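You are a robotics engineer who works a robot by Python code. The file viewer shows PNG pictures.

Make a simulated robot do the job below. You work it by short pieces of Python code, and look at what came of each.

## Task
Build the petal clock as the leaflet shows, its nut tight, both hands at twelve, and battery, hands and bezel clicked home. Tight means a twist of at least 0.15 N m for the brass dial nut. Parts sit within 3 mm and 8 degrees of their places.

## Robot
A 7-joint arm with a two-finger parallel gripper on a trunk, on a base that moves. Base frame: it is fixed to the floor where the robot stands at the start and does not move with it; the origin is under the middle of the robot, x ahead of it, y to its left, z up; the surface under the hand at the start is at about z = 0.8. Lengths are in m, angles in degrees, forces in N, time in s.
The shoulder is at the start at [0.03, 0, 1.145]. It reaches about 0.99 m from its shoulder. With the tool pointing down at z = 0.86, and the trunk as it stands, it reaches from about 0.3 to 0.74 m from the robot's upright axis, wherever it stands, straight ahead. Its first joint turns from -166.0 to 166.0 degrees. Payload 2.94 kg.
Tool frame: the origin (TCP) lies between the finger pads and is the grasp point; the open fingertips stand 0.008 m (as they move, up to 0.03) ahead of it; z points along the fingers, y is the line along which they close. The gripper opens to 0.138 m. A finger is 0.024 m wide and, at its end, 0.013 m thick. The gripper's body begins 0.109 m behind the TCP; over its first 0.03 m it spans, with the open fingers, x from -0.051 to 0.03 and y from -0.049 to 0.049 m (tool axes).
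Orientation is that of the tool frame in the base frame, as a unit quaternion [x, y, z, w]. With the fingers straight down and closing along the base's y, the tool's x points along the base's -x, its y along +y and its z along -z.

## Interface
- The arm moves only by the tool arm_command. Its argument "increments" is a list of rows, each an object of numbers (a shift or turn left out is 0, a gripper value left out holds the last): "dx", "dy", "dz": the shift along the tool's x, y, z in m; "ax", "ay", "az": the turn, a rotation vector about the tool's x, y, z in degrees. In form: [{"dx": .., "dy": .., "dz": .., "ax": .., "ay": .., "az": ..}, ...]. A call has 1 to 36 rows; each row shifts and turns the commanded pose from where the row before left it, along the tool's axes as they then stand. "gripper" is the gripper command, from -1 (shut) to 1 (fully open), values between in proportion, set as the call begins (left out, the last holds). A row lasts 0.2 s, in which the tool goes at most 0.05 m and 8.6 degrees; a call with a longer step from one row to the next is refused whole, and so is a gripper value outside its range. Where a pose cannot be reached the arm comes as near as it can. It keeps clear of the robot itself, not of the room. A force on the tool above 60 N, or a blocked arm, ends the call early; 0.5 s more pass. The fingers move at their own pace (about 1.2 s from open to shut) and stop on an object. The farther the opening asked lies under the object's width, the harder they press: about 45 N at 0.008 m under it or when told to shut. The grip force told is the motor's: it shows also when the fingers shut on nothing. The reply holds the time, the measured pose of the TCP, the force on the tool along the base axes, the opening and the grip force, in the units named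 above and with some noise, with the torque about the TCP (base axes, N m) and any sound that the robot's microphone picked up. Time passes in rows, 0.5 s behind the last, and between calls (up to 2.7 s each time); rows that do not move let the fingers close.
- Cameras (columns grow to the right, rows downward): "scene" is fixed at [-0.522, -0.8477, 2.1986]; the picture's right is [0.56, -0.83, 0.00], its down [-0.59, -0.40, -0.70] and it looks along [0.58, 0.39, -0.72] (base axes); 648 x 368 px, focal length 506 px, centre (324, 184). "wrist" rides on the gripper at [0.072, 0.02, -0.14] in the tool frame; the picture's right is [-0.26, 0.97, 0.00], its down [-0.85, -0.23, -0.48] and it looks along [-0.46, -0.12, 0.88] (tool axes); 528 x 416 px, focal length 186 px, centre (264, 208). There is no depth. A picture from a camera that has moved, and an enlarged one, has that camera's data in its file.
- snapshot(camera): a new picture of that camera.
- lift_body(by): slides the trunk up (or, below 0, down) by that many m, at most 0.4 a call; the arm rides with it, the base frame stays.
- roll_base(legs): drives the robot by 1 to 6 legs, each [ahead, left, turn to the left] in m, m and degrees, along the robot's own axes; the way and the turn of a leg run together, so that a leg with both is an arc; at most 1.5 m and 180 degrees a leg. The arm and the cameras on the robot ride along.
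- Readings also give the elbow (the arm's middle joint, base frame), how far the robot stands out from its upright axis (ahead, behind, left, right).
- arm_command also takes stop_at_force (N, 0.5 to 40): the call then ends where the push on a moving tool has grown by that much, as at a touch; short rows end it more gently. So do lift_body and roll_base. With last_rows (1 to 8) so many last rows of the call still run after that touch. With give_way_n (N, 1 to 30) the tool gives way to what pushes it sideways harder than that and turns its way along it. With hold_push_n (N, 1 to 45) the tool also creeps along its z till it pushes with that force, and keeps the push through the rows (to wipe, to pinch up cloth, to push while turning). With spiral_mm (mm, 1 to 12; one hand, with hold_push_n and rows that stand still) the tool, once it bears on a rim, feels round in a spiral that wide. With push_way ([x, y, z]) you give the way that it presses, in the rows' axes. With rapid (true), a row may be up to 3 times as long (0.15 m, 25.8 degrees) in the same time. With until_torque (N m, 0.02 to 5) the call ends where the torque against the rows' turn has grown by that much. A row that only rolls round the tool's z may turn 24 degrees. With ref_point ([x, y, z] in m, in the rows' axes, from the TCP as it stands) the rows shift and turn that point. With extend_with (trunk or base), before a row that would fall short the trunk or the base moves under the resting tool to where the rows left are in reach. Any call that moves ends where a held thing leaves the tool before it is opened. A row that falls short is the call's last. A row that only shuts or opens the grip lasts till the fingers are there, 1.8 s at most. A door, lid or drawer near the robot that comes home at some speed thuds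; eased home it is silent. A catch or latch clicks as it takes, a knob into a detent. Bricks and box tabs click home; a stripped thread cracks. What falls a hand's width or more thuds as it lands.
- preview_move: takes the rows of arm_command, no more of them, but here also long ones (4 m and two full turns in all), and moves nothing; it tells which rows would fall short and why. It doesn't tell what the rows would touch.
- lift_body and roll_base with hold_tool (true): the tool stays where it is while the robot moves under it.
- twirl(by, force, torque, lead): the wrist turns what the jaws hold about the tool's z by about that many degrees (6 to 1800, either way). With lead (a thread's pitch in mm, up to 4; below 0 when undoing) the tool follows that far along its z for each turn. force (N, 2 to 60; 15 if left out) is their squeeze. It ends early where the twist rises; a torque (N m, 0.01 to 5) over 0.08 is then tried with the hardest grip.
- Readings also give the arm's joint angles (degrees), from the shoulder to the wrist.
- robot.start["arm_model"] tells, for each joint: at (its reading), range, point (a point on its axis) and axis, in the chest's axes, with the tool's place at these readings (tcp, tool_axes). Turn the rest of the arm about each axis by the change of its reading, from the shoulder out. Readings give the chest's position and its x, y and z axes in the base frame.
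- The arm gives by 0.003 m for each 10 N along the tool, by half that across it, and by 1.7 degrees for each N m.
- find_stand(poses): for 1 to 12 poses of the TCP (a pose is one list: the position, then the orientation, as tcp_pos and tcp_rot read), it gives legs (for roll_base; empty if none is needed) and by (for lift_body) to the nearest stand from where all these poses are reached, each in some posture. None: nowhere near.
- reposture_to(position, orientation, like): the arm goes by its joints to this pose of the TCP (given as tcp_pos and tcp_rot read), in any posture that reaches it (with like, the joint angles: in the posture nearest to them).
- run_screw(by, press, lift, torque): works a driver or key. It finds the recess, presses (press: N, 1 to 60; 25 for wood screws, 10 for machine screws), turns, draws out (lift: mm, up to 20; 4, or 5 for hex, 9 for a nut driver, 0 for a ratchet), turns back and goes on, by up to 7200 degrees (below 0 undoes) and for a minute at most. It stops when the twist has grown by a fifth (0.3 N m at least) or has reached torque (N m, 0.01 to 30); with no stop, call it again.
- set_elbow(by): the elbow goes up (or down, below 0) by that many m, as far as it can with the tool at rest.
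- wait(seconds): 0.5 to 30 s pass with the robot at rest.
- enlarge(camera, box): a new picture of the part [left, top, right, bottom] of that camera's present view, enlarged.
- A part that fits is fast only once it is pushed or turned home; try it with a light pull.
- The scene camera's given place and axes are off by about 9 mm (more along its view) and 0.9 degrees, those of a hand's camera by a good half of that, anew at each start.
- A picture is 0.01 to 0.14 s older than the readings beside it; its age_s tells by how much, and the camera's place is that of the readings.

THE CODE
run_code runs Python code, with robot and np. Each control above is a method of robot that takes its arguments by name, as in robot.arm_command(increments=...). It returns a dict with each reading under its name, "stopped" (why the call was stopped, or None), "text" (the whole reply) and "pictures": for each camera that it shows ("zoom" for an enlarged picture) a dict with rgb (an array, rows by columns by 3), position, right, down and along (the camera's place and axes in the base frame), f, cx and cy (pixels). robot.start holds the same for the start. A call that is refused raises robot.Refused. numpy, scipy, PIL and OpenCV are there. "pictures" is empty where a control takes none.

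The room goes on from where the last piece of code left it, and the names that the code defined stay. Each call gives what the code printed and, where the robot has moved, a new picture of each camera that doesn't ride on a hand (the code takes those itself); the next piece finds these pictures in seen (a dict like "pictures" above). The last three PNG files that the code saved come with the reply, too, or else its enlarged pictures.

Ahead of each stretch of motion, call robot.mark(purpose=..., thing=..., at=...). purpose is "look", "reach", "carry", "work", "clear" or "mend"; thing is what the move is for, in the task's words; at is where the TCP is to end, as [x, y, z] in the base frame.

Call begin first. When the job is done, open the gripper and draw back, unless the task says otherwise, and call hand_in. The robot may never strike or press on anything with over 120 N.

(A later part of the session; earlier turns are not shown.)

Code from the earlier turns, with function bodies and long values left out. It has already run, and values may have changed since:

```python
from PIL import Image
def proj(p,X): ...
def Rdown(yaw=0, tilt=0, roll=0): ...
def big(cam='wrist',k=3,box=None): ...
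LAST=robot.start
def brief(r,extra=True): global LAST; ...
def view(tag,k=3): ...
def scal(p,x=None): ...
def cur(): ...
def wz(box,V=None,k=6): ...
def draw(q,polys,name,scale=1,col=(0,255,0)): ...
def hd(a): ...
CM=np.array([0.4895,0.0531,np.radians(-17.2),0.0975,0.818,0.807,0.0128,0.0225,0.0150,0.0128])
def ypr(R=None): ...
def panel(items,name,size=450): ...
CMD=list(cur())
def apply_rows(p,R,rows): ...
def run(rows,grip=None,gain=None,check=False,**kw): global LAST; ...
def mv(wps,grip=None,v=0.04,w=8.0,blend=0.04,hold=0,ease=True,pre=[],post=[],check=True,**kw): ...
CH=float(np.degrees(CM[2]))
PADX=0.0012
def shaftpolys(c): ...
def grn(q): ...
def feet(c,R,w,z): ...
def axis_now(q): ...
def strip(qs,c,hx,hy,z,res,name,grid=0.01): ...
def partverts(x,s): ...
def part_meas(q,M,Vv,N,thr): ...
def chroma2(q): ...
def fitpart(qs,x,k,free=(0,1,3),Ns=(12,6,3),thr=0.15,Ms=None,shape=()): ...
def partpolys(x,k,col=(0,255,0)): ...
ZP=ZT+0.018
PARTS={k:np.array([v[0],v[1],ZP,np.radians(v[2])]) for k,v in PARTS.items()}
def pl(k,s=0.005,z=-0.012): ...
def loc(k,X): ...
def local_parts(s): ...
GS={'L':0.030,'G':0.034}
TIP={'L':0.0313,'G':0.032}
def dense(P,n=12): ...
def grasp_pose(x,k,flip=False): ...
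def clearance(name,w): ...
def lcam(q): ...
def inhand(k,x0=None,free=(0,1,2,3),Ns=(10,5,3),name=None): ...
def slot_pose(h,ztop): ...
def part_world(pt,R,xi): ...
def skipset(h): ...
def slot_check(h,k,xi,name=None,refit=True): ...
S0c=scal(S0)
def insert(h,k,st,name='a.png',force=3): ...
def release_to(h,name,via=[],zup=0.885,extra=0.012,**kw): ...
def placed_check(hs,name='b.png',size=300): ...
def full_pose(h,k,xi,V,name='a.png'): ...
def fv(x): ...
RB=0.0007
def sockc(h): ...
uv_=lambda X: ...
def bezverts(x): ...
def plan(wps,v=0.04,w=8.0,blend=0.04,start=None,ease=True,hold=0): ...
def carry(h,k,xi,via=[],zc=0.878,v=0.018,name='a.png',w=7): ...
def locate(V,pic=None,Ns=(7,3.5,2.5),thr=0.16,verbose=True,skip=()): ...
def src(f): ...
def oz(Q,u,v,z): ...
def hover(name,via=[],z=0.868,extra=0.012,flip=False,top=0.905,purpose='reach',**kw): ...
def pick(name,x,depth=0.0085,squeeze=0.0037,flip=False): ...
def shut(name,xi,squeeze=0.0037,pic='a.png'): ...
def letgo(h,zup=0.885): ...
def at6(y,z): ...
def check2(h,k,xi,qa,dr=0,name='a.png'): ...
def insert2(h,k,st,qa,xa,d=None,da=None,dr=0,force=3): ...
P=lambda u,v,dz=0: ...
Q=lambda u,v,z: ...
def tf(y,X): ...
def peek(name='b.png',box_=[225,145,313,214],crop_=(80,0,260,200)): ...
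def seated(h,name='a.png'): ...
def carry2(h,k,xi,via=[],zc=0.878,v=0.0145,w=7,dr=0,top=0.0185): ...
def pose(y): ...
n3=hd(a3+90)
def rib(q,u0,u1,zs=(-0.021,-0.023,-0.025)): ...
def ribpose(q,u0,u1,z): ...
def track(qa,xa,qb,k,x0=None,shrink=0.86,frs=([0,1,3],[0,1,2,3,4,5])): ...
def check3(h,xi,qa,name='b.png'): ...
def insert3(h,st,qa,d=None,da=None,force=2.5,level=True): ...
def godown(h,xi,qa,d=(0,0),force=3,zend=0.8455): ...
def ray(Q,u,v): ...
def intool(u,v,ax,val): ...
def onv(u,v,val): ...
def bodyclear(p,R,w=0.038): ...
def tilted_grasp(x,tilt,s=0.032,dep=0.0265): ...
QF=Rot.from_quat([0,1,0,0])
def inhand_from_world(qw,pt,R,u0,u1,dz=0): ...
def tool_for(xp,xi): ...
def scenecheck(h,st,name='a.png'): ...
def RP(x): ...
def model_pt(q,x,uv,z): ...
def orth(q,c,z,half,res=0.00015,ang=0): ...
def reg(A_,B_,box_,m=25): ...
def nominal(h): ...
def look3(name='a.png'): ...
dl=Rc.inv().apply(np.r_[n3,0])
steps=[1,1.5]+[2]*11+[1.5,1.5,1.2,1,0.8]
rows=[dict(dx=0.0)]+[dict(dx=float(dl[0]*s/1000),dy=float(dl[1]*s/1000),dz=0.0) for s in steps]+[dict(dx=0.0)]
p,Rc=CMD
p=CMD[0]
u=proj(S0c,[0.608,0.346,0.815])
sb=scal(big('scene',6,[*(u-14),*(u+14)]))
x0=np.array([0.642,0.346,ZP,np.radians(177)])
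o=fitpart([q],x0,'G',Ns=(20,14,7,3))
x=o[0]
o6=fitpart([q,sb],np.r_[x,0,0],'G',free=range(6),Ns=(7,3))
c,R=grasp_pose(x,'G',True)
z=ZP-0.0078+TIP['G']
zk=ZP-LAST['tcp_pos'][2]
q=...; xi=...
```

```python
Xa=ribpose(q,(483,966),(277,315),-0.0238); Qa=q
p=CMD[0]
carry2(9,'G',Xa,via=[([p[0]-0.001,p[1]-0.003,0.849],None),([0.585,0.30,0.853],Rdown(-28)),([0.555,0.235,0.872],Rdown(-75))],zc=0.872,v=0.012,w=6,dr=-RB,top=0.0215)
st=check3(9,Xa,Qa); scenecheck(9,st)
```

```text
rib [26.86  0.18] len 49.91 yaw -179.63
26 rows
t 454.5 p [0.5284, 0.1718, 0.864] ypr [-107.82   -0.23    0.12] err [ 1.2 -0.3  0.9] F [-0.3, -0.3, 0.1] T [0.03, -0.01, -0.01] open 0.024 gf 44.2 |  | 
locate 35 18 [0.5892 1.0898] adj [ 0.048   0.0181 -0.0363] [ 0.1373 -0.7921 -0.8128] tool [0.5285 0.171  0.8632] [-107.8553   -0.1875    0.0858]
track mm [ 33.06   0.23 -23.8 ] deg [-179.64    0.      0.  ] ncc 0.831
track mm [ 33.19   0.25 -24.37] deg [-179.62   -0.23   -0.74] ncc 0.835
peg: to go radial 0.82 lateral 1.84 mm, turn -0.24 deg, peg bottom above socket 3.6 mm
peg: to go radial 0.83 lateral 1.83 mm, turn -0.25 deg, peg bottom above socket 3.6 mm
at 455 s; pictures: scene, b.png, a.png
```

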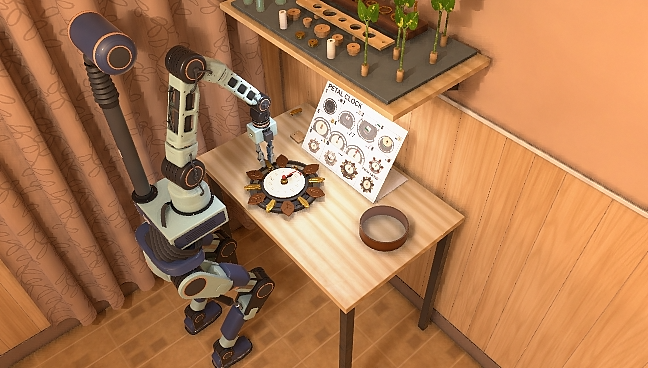

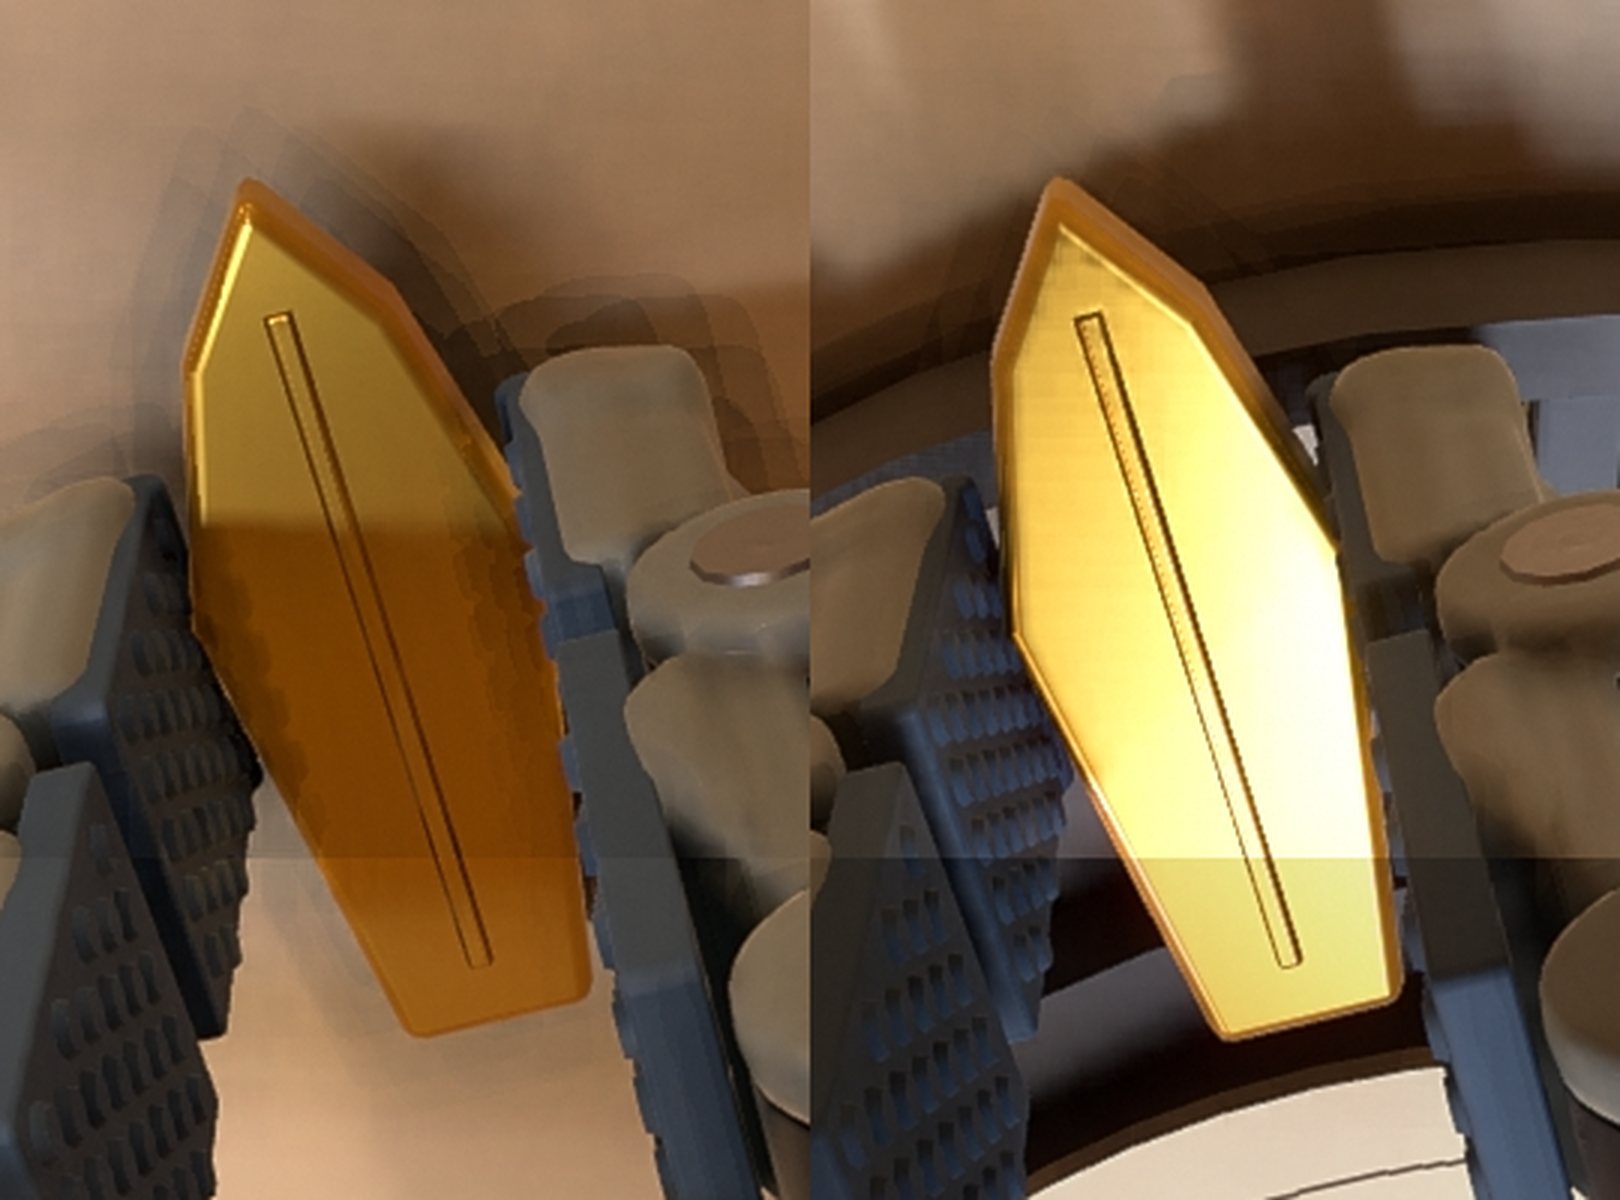

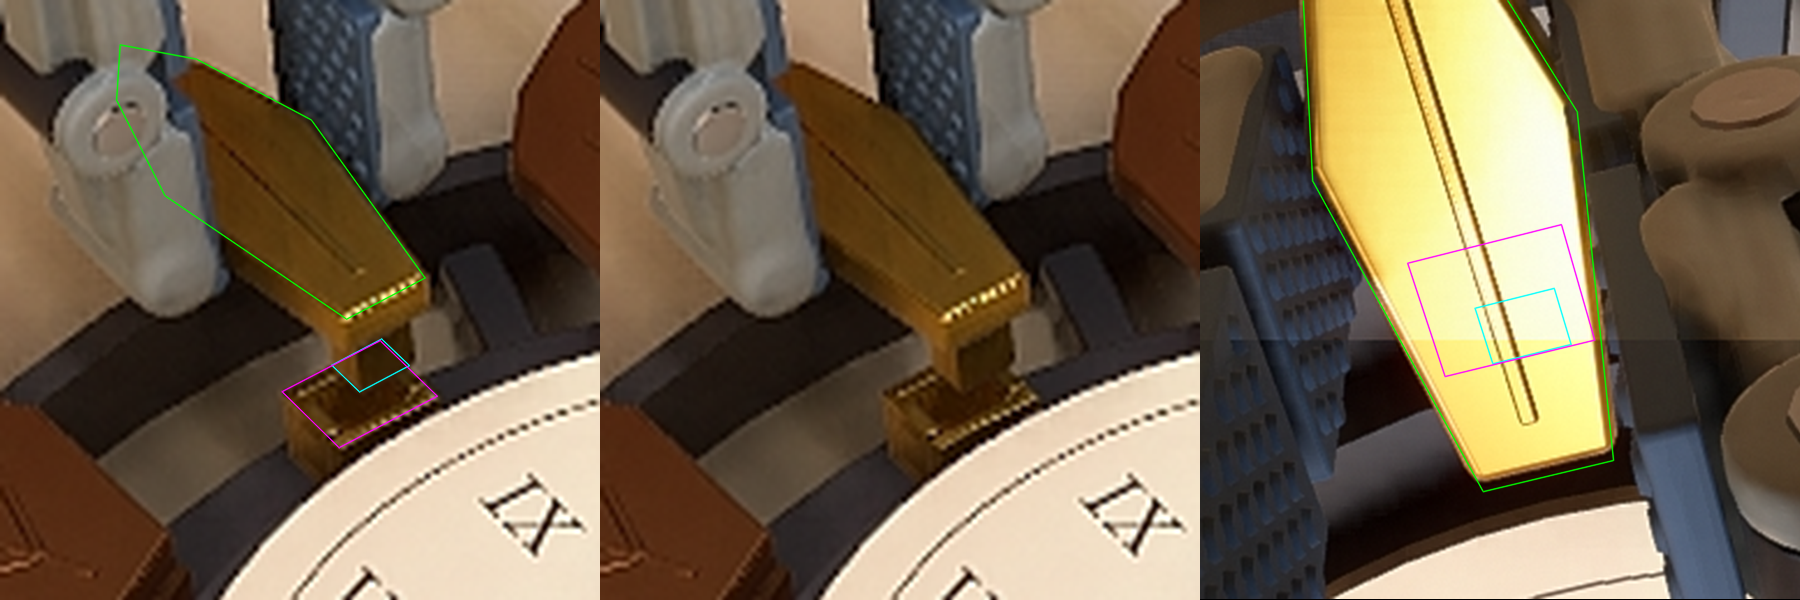

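```python
st=insert3(9,st,Qa,d=(0.9,1.8),force=3); scenecheck(9,st)
```

```text
t 457.6 p [0.5262, 0.1724, 0.8497] ypr [-108.23   -0.07    0.09] err [-0.1 -0.9  0. ] F [0.7, 0.5, 1.5] T [0.05, 0.02, 0.0] open 0.024 gf 43.8 | stopped in row 12: the force on the tool changed by as much  | 
force radial 0.7 lateral -0.5
locate 36 14 [0.5076 0.7261] adj [ 0.0138  0.0099 -0.0043] [ 0.8438 -0.4525 -0.3675] tool [0.527  0.1719 0.8493] [-108.2361   -0.0572    0.0791]
track mm [ 33.06   0.24 -23.8 ] deg [-179.64    0.      0.  ] ncc 0.837
track mm [ 33.06   0.24 -23.8 ] deg [-179.64    0.      0.  ] ncc 0.837
peg: to go radial 0.30 lateral -0.05 mm, turn 0.14 deg, peg bottom above socket -10.3 mm
peg: to go radial 0.30 lateral -0.07 mm, turn 0.13 deg, peg bottom above socket -10.3 mm
at 458 s; pictures: scene, b.png, a.png
```

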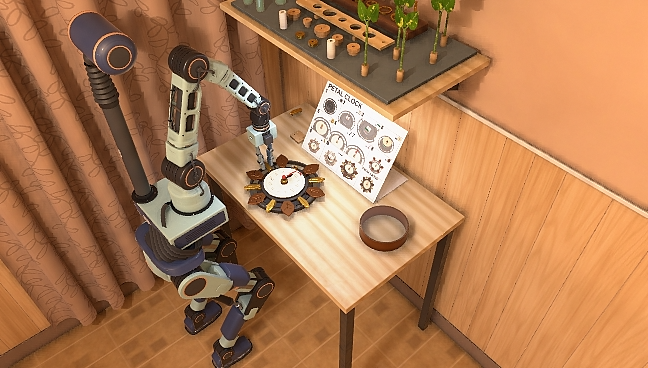

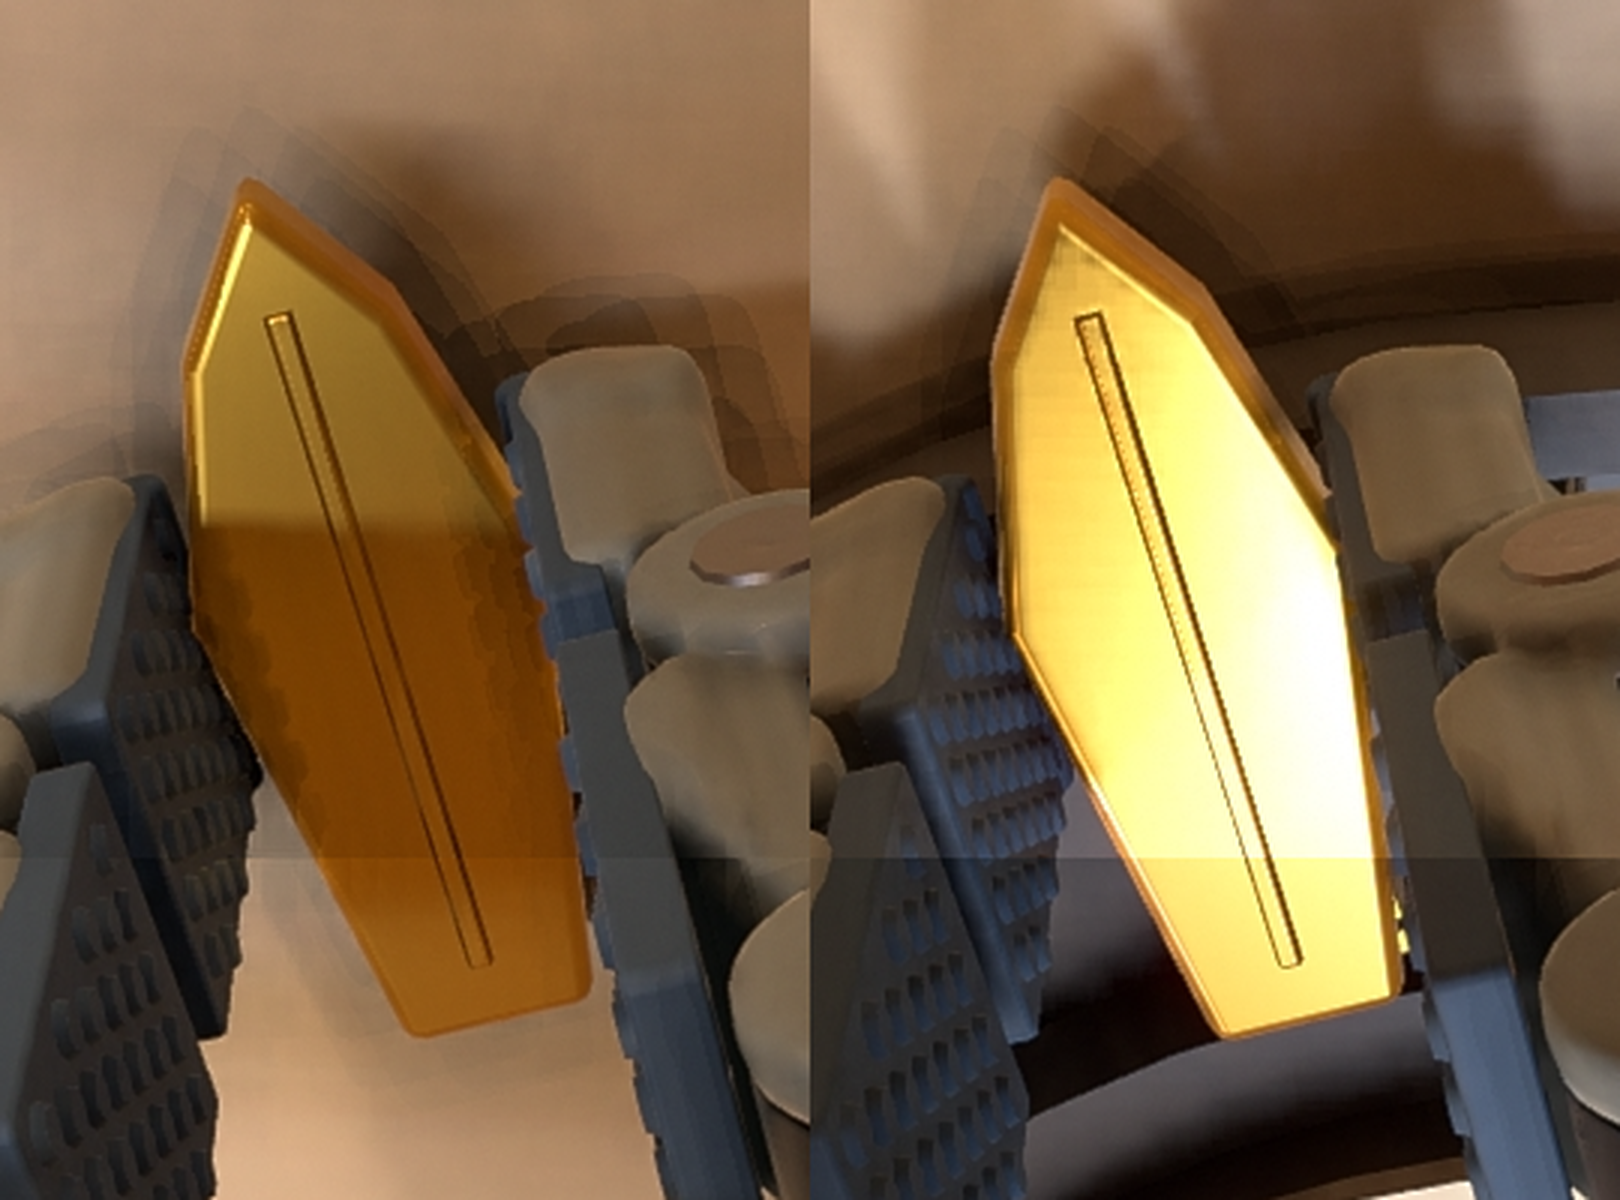

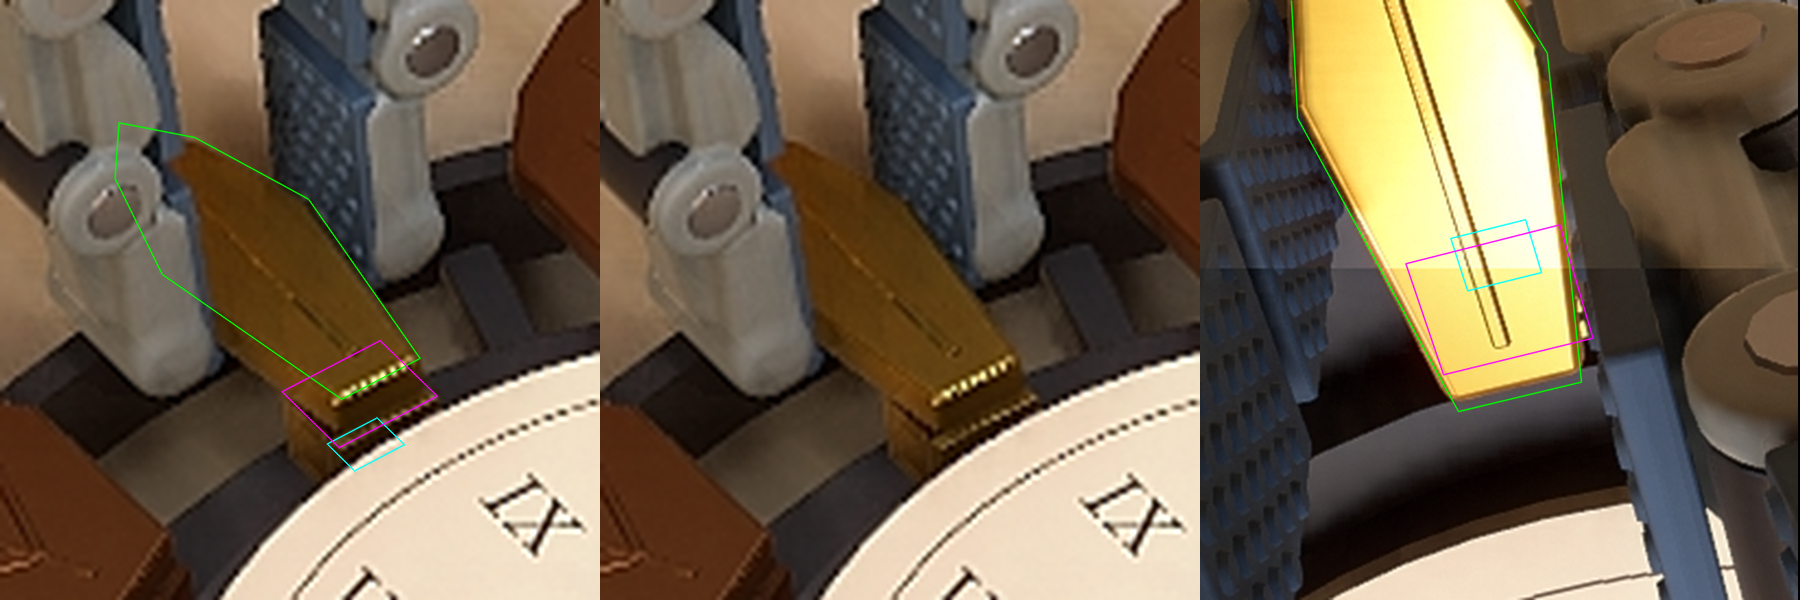

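```python
c4,R4=grasp_pose(PARTS['G4'],'G',True); p0=CMD[0]+[0,0,0.018]
wps=[([p0[0]+0.003,p0[1]+0.004,0.882],None),([0.70,0.265,0.885],Rdown(-55)),([*c4,0.878],R4),([*c4,0.863],R4)]
rows=plan(wps,0.04,8,0.03,start=(p0,CMD[1])); pp,RR=p0,CMD[1]; mn=[]
for rw in rows:
    pp,RR=apply_rows(pp,RR,[rw]); mn.append(min(bodyclear(pp,RR).values()))
print(mn); t=robot.preview_move(increments=[dict(dz=-0.018)]+rows+[dict(dz=0.024)])['text']; print(t)
if 'every row' in t:
    letgo(9)
    x,q=hover('G4',via=wps[:2],flip=True,extra=0.014,top=0.878,z=0.863)
    draw(q,partpolys(x,'G'),'a.png'); print(LAST['text'].split('joint angles')[1][:60])
```

```text
[151, 137, 120, 111, 111, 119, 121, 112, 104, 110, 117, 132, 141, 142]
every row is in reach
t 458.8 p [0.5276, 0.1721, 0.8672] ypr [-108.14   -0.13    0.19] err [ 1.3 -1.2 -0.5] F [-0.5, -0.6, -0.1] T [-0.01, -0.03, -0.02] open 0.0338 gf 0.1 |  | 
t 462.1 p [0.8793, 0.2914, 0.8603] ypr [-20.73   0.07  -0.25] err [ 0.8  0.2 -2.7] F [-0.5, -1.2, 0.1] T [0.0, 0.01, -0.01] open 0.0376 gf 0.1 |  | 
G4 seen [0.908  0.2804] 158.47283839590446 shift [-1.2263  0.9063] ([141], 0.45)
: [-16.2, 66.8, 11.4, 33.5, -10.7, 80.5, 29.6]
elbow: [0.535
at 462 s; pictures: scene, a.png
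```

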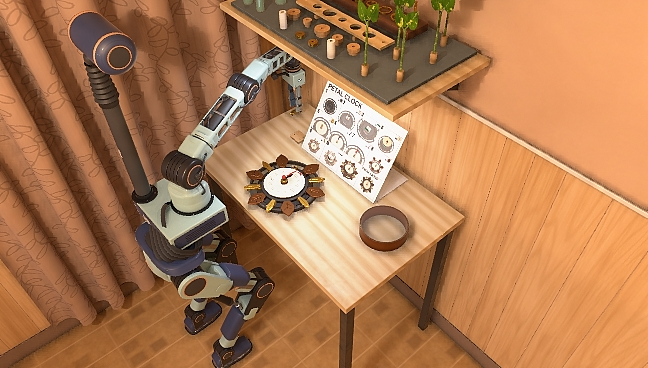

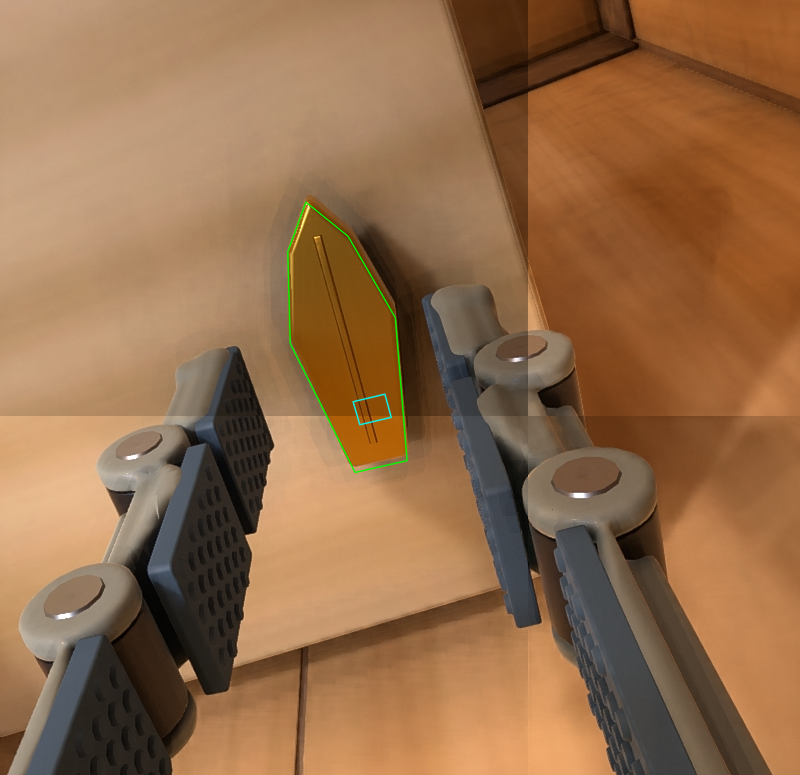

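```python
c,R=grasp_pose(x,'G',True); z=ZP-0.0075+TIP['G']
r=mv([([*c,z+0.011],R),([*c,z],R)],v=0.006,w=4,blend=0.004,hold=1)
xi,q=inhand('G',np.array([GS['G']-PADX,0,-0.027,np.pi,0,0]))
zk=ZP-LAST['tcp_pos'][2]; print('kinematic z',zk)
if abs(xi[1])<0.004 and abs(zk+0.0238)<0.002:
    r=run([dict(dz=0.0)],grip=0.015); PARTS.pop('G4'); xi,q=inhand('G',xi); print(ZP-LAST['tcp_pos'][2])
Image.fromarray(np.asarray(q['rgb'])[130:530,170:440]).resize((810,1200),Image.LANCZOS).save('b.png')
```

```text
t 463.6 p [0.8777, 0.291, 0.8393] ypr [-21.32   0.07  -0.25] err [ 0.2 -1.5 -0.9] F [-0.5, 0.6, -0.9] T [-0.03, -0.02, 0.0] open 0.0376 gf 0.0 |  | 
in hand mm [ 31.78   0.57 -25.92] deg [180.11   0.     0.  ] ([157], 0.39)
kinematic z -0.023600000000000065
t 464.8 p [0.8777, 0.291, 0.8392] ypr [-21.32   0.07  -0.25] err [ 0.2 -1.  -0.7] F [0.7, 1.2, 0.1] T [0.01, 0.01, 0.0] open 0.0242 gf 43.4 |  | mean force: [0.08, -0.17, 0.0]
in hand mm [ 32.58  -0.88 -26.74] deg [179.64   0.     0.  ] ([142], 0.68)
-0.023499999999999965
at 465 s; pictures: scene, b.png
```

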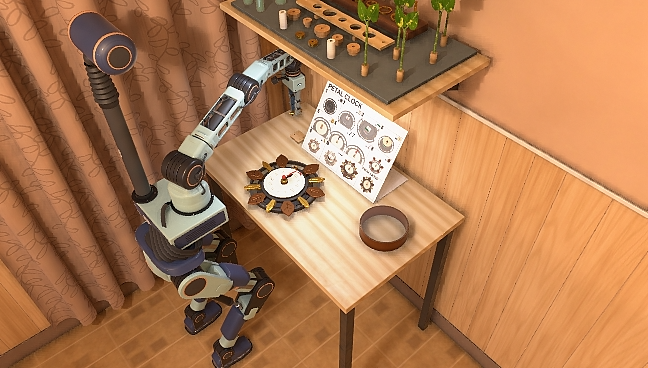

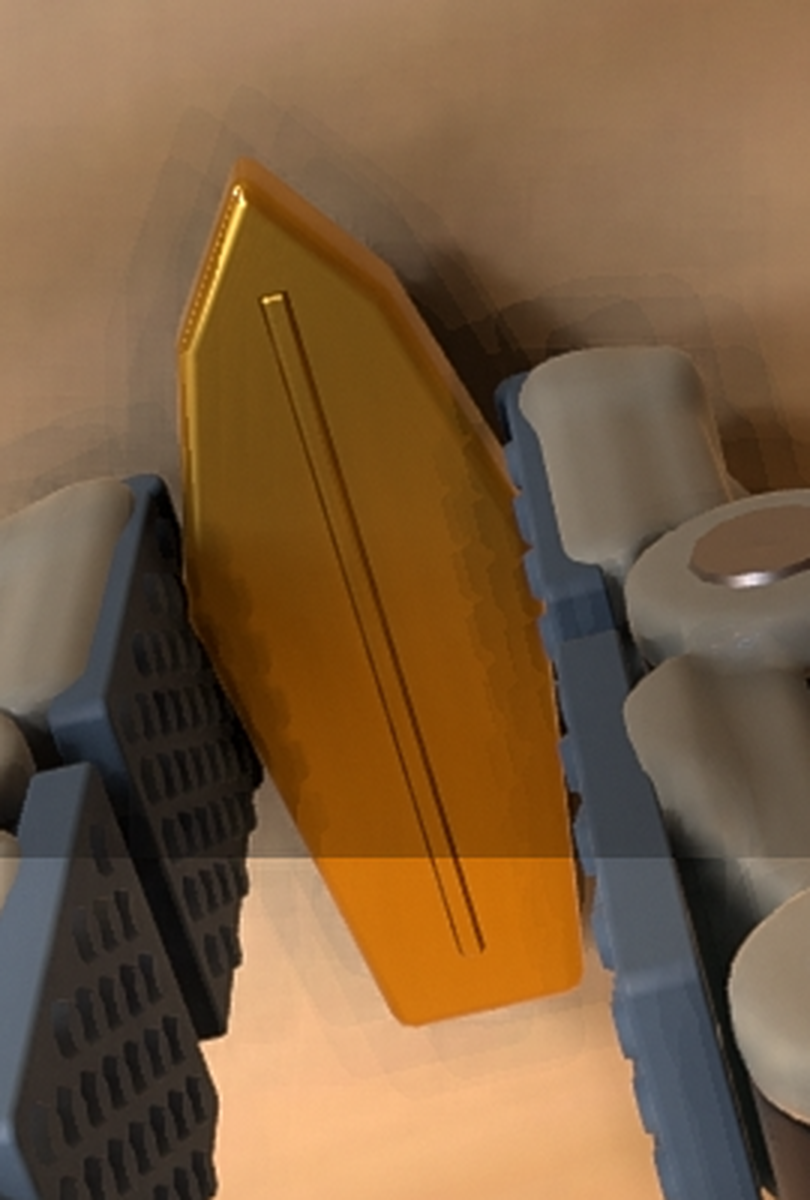

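```python
Xa=ribpose(q,(473,953),(274,294),-0.0236); Qa=q
p=CMD[0]
via=[([p[0]-0.004,p[1]-0.001,0.849],None),([0.75,0.275,0.853],Rdown(-65)),([0.665,0.235,0.874],Rdown(-102)),([0.62,0.14,0.874],Rdown(-145))]
tp,R=tool_for(slot_pose(11,CM[4]+0.0215),Xa)
rows=plan(via+[([tp[0],tp[1],0.874],R),(tp,R)],0.0145,7,0.025,start=tuple(CMD),hold=1,ease='soft'); pp,RR=CMD; mn=[]
for rw in rows:
    pp,RR=apply_rows(pp,RR,[rw]); mn.append(min(bodyclear(pp,RR,0.024).values()))
print(len(rows),mn); assert min(mn)>25 and len(rows)<=36
carry2(11,'G',Xa,via=via,zc=0.874,v=0.0145,dr=-RB,top=0.0215)
st=check3(11,Xa,Qa); scenecheck(11,st)
```

```text
rib [25.5 -0.2] len 49.96 yaw 179.67
33 [142, 139, 135, 130, 124, 118, 114, 112, 108, 108, 110, 111, 111, 111, 110, 104, 95, 86, 77, 70, 66, 65, 62, 64, 66, 68, 69, 69, 70, 70, 67, 65, 65]
33 rows
t 471.8 p [0.6096, 0.0789, 0.8623] ypr [-167.6     0.09    0.24] err [-0.2 -0.6 -0.6] F [-0.7, -0.3, -0.8] T [0.0, 0.0, 0.0] open 0.0242 gf 43.6 |  | 
locate 0 11  adj [-0.0036 -0.001   0.0002] [-0.671  -0.1594 -0.4312] tool [0.6089 0.0787 0.8619] [-167.5977    0.0894    0.244 ]
track mm [ 31.05  -3.74 -23.6 ] deg [174.1   0.    0. ] ncc 0.825
track mm [ 32.72  -4.02 -27.45] deg [174.39  -2.98  -0.48] ncc 0.876
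peg: to go radial 0.33 lateral -2.28 mm, turn 5.76 deg, peg bottom above socket 2.4 mm
peg: to go radial 0.93 lateral 0.63 mm, turn 0.20 deg, peg bottom above socket 2.4 mm
at 472 s; pictures: scene, b.png, a.png
```

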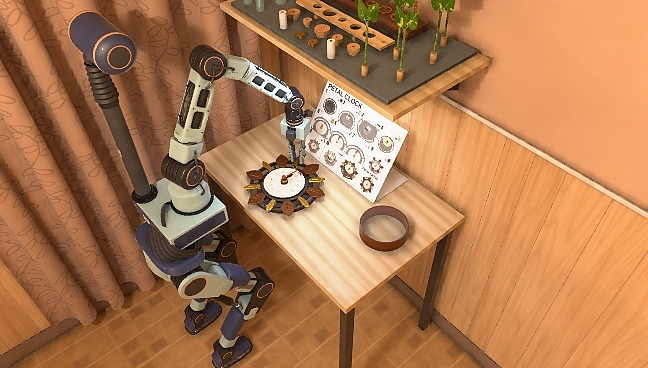

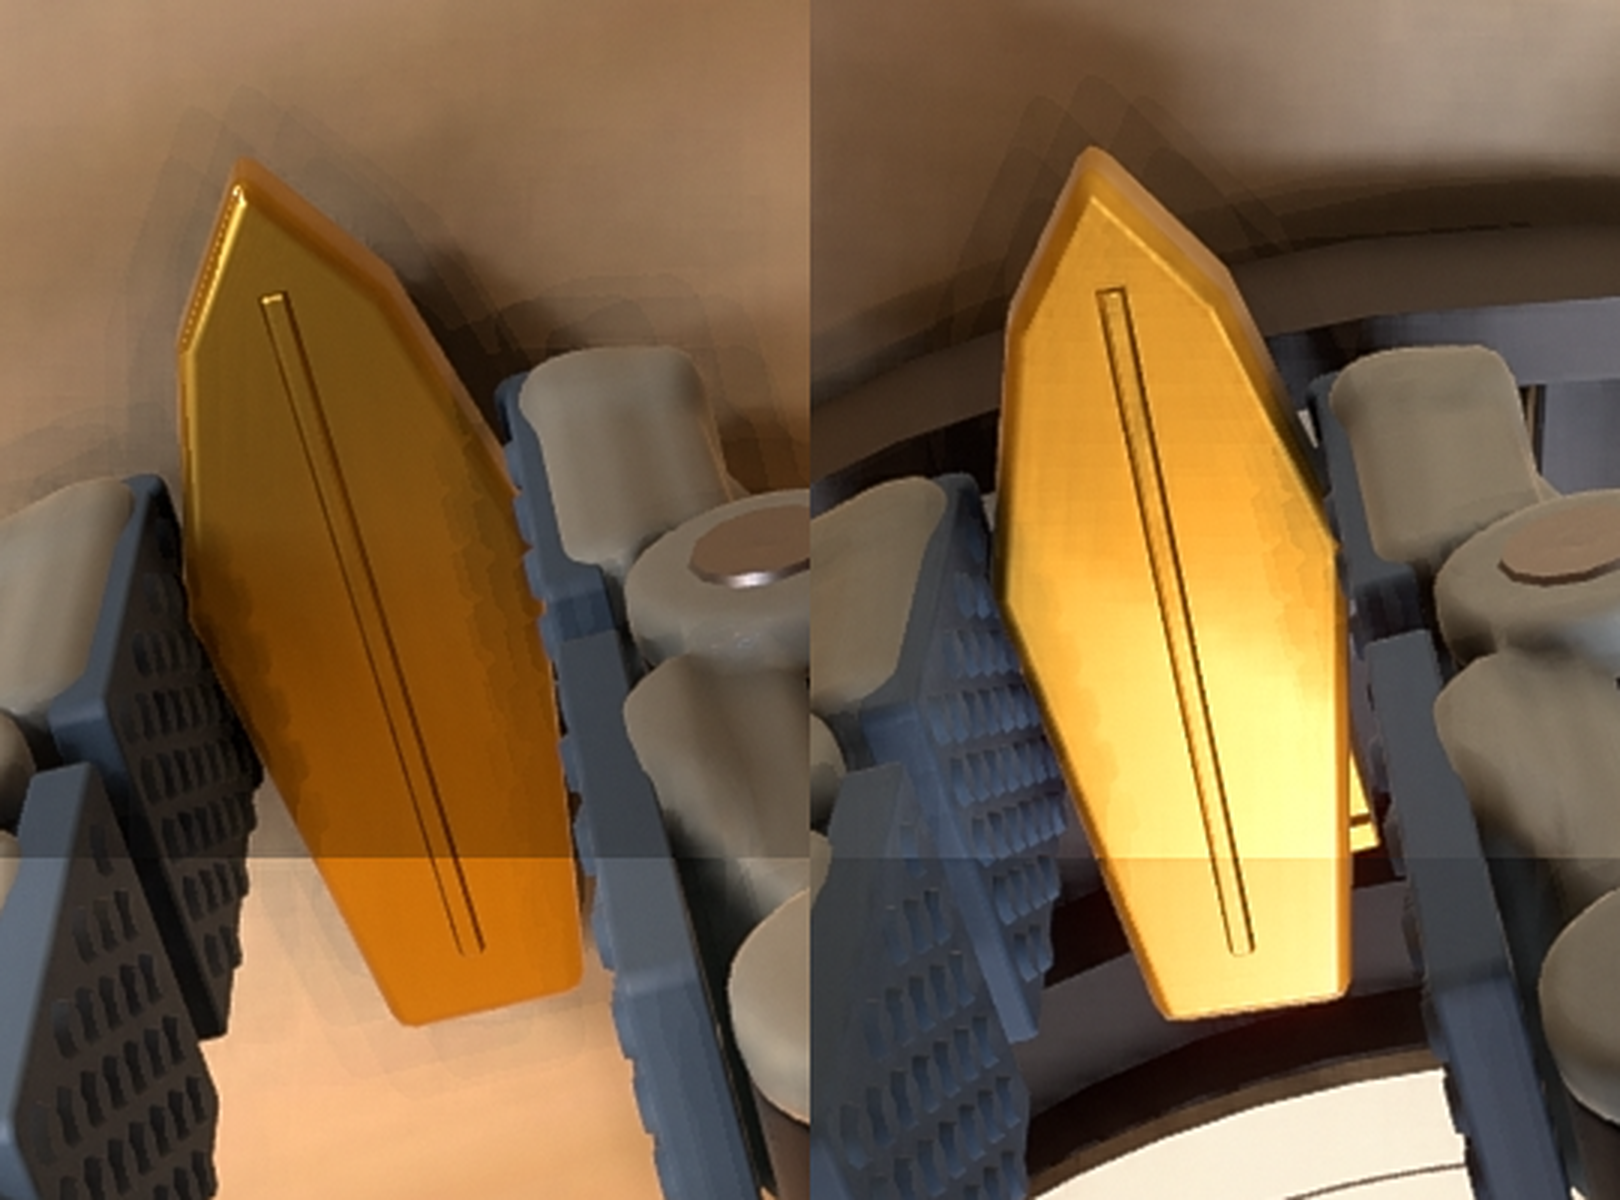

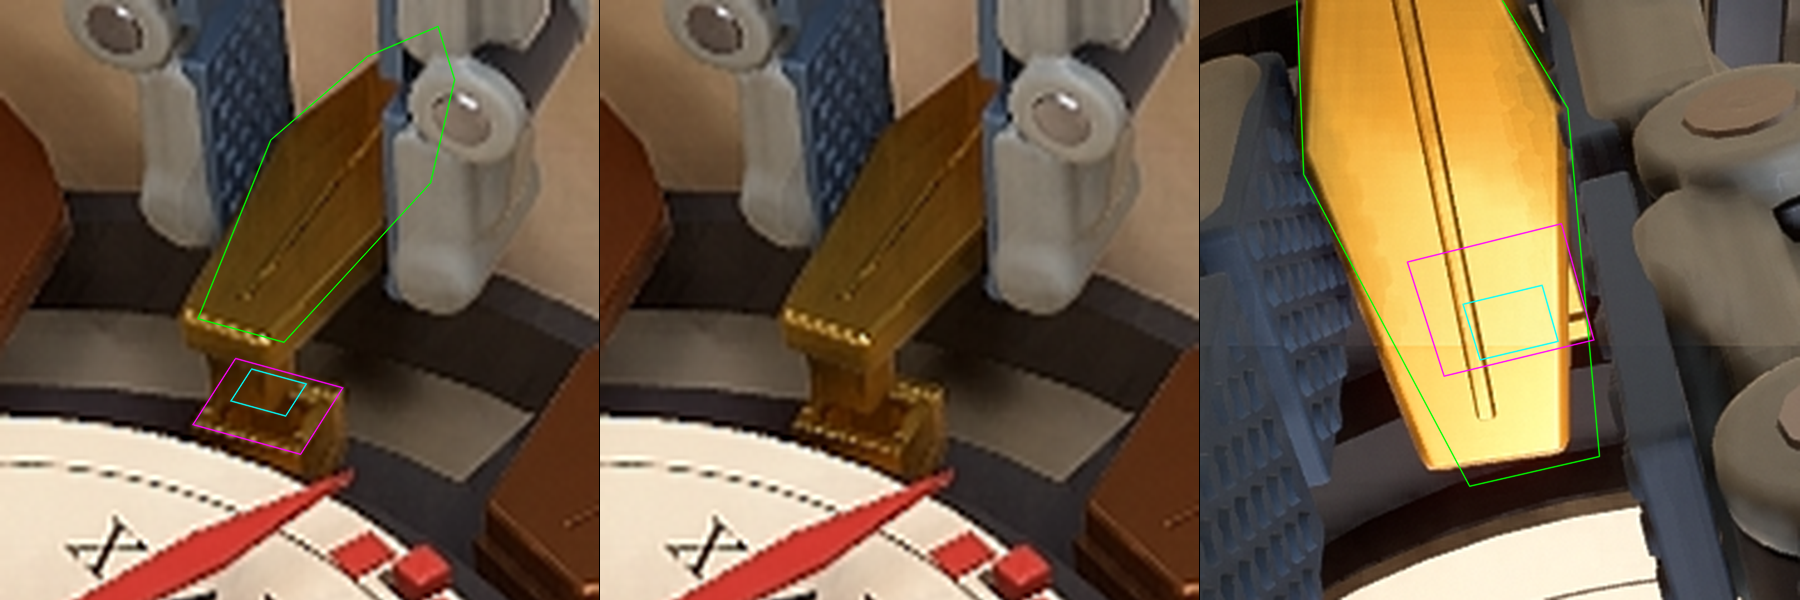

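```python
xi,d,da,peg,pt,R,qb=st
Xn=ribpose(qb,(432,953),(301,290),-0.0236)
A=CH-330; c0=np.r_[sockc(11)[:2]-RB*hd(A),CM[4]]
Rl=R*QF.inv(); zs=(Rl.inv().apply(c0-pt))[2]
X=pt+Rl.apply(oz(qb,170+568.5/3,130+845.5/3,zs)); dd=X[:2]-c0[:2]; print('corner seen radial %.2f lateral %.2f (model -6.87, -7.85)'%(dd@hd(A)*1000,dd@hd(A+90)*1000))
err=np.r_[dd-(-0.00687*hd(A)-0.00785*hd(A+90)),0]; ptrue=pt-err
base,a,peg,Rp=part_world(ptrue,R,Xn); d=c0[:2]-peg[:2]; print('to go',d@hd(A)*1000,d@hd(A+90)*1000,A-a+360,(peg[2]-0.001-CM[4])*1000)
scenecheck(11,(Xn,d,0,peg,ptrue,R,qb))
```

```text
rib [24.71 -2.97] len 49.2 yaw 174.48
corner seen radial -6.41 lateral -7.66 (model -6.87, -7.85)
to go 0.6168830248908171 -1.955943888637106 5.382334245445293 2.387848593053965
at 472 s; pictures: a.png
```

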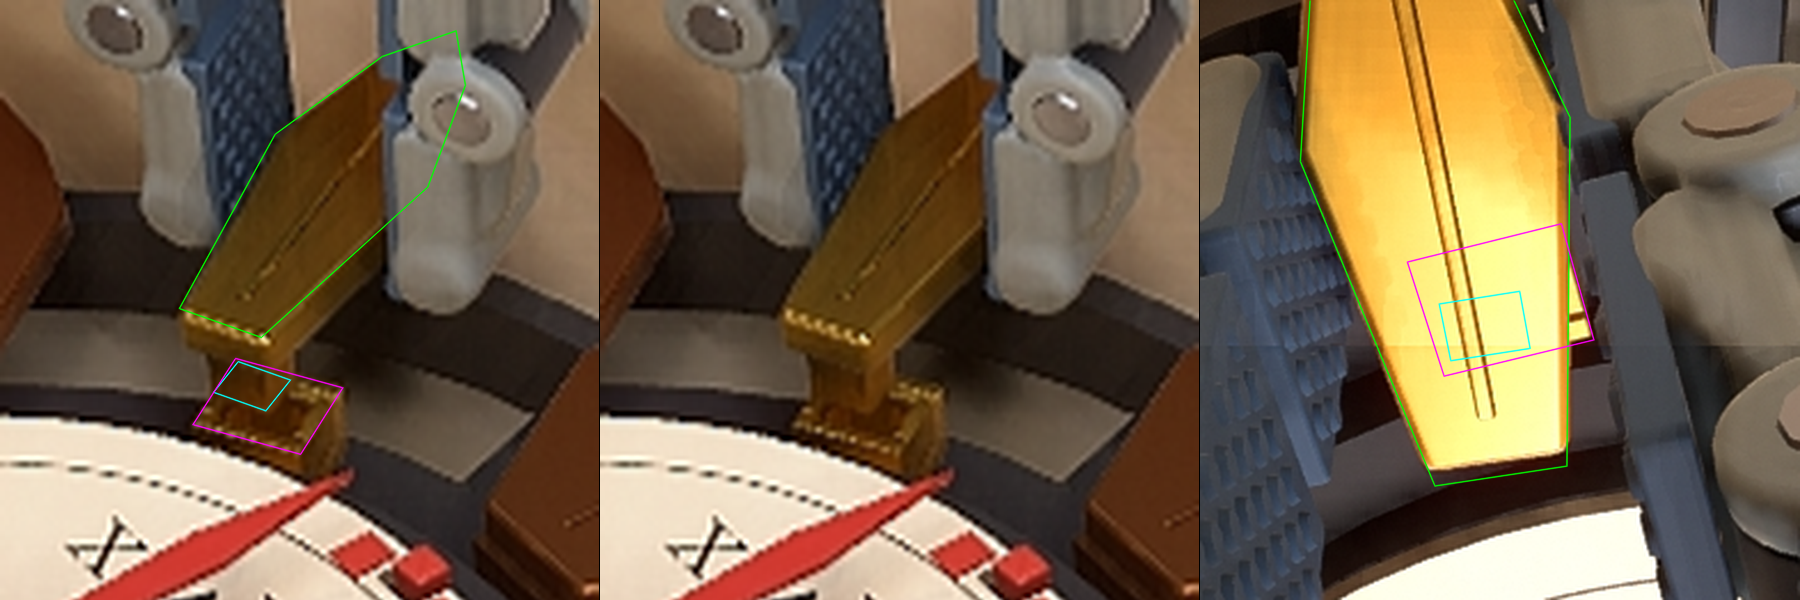

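```python
# allow for a small pitch about the grip line, as the rib's length shows
pit=np.radians(-1.6); Xn=ribpose(qb,(432,953),(301,290),-0.0236-0.0008); Xn[5]=pit; Xn[2]-=0.0002
Xa=Xn.copy(); Qa=qb
xp=slot_pose(11,CM[4]+0.018+0.0018); xp[:2]-=RB*hd(A)
tp,Rt_=tool_for(xp,Xa); print((tp-ptrue)*1000,ypr(Rt_))
p,Rc=CMD
robot.mark(purpose='carry',thing='gold petal',at=[tp[0],tp[1],0.85])
r=mv([(p+(tp-ptrue)*0.95,Rt_*R.inv()*Rc)],v=0.0015,w=2,blend=0,ease=False,hold=1,gain=0)
st=check3(11,Xa,Qa); scenecheck(11,st)
```

```text
rib [25.21 -3.08] len 49.44 yaw 174.48
[ 1.9269  0.5612 -0.5302] [-162.2132   -1.5926   -0.154 ]
t 472.8 p [0.6113, 0.0796, 0.8626] ypr [-162.16   -1.58   -0.25] err [-0.2 -0.2  0.4] F [0.9, 1.1, -0.2] T [-0.01, 0.02, 0.0] open 0.0242 gf 43.2 |  | 
locate 0 9  adj [ 0.0059  0.005  -0.0023] [-0.4678  0.1257 -0.1491] tool [0.6108 0.0797 0.8625] [-162.1666   -1.5876   -0.2558]
track mm [ 31.4   -3.68 -24.6 ] deg [174.48   0.    -1.6 ] ncc 0.993
track mm [ 31.57  -3.72 -24.9 ] deg [174.48  -0.05  -1.57] ncc 0.993
peg: to go radial -0.48 lateral -0.66 mm, turn -0.04 deg, peg bottom above socket 2.9 mm
peg: to go radial -0.50 lateral -0.66 mm, turn -0.04 deg, peg bottom above socket 2.9 mm
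at 473 s; pictures: scene, b.png, a.png
```

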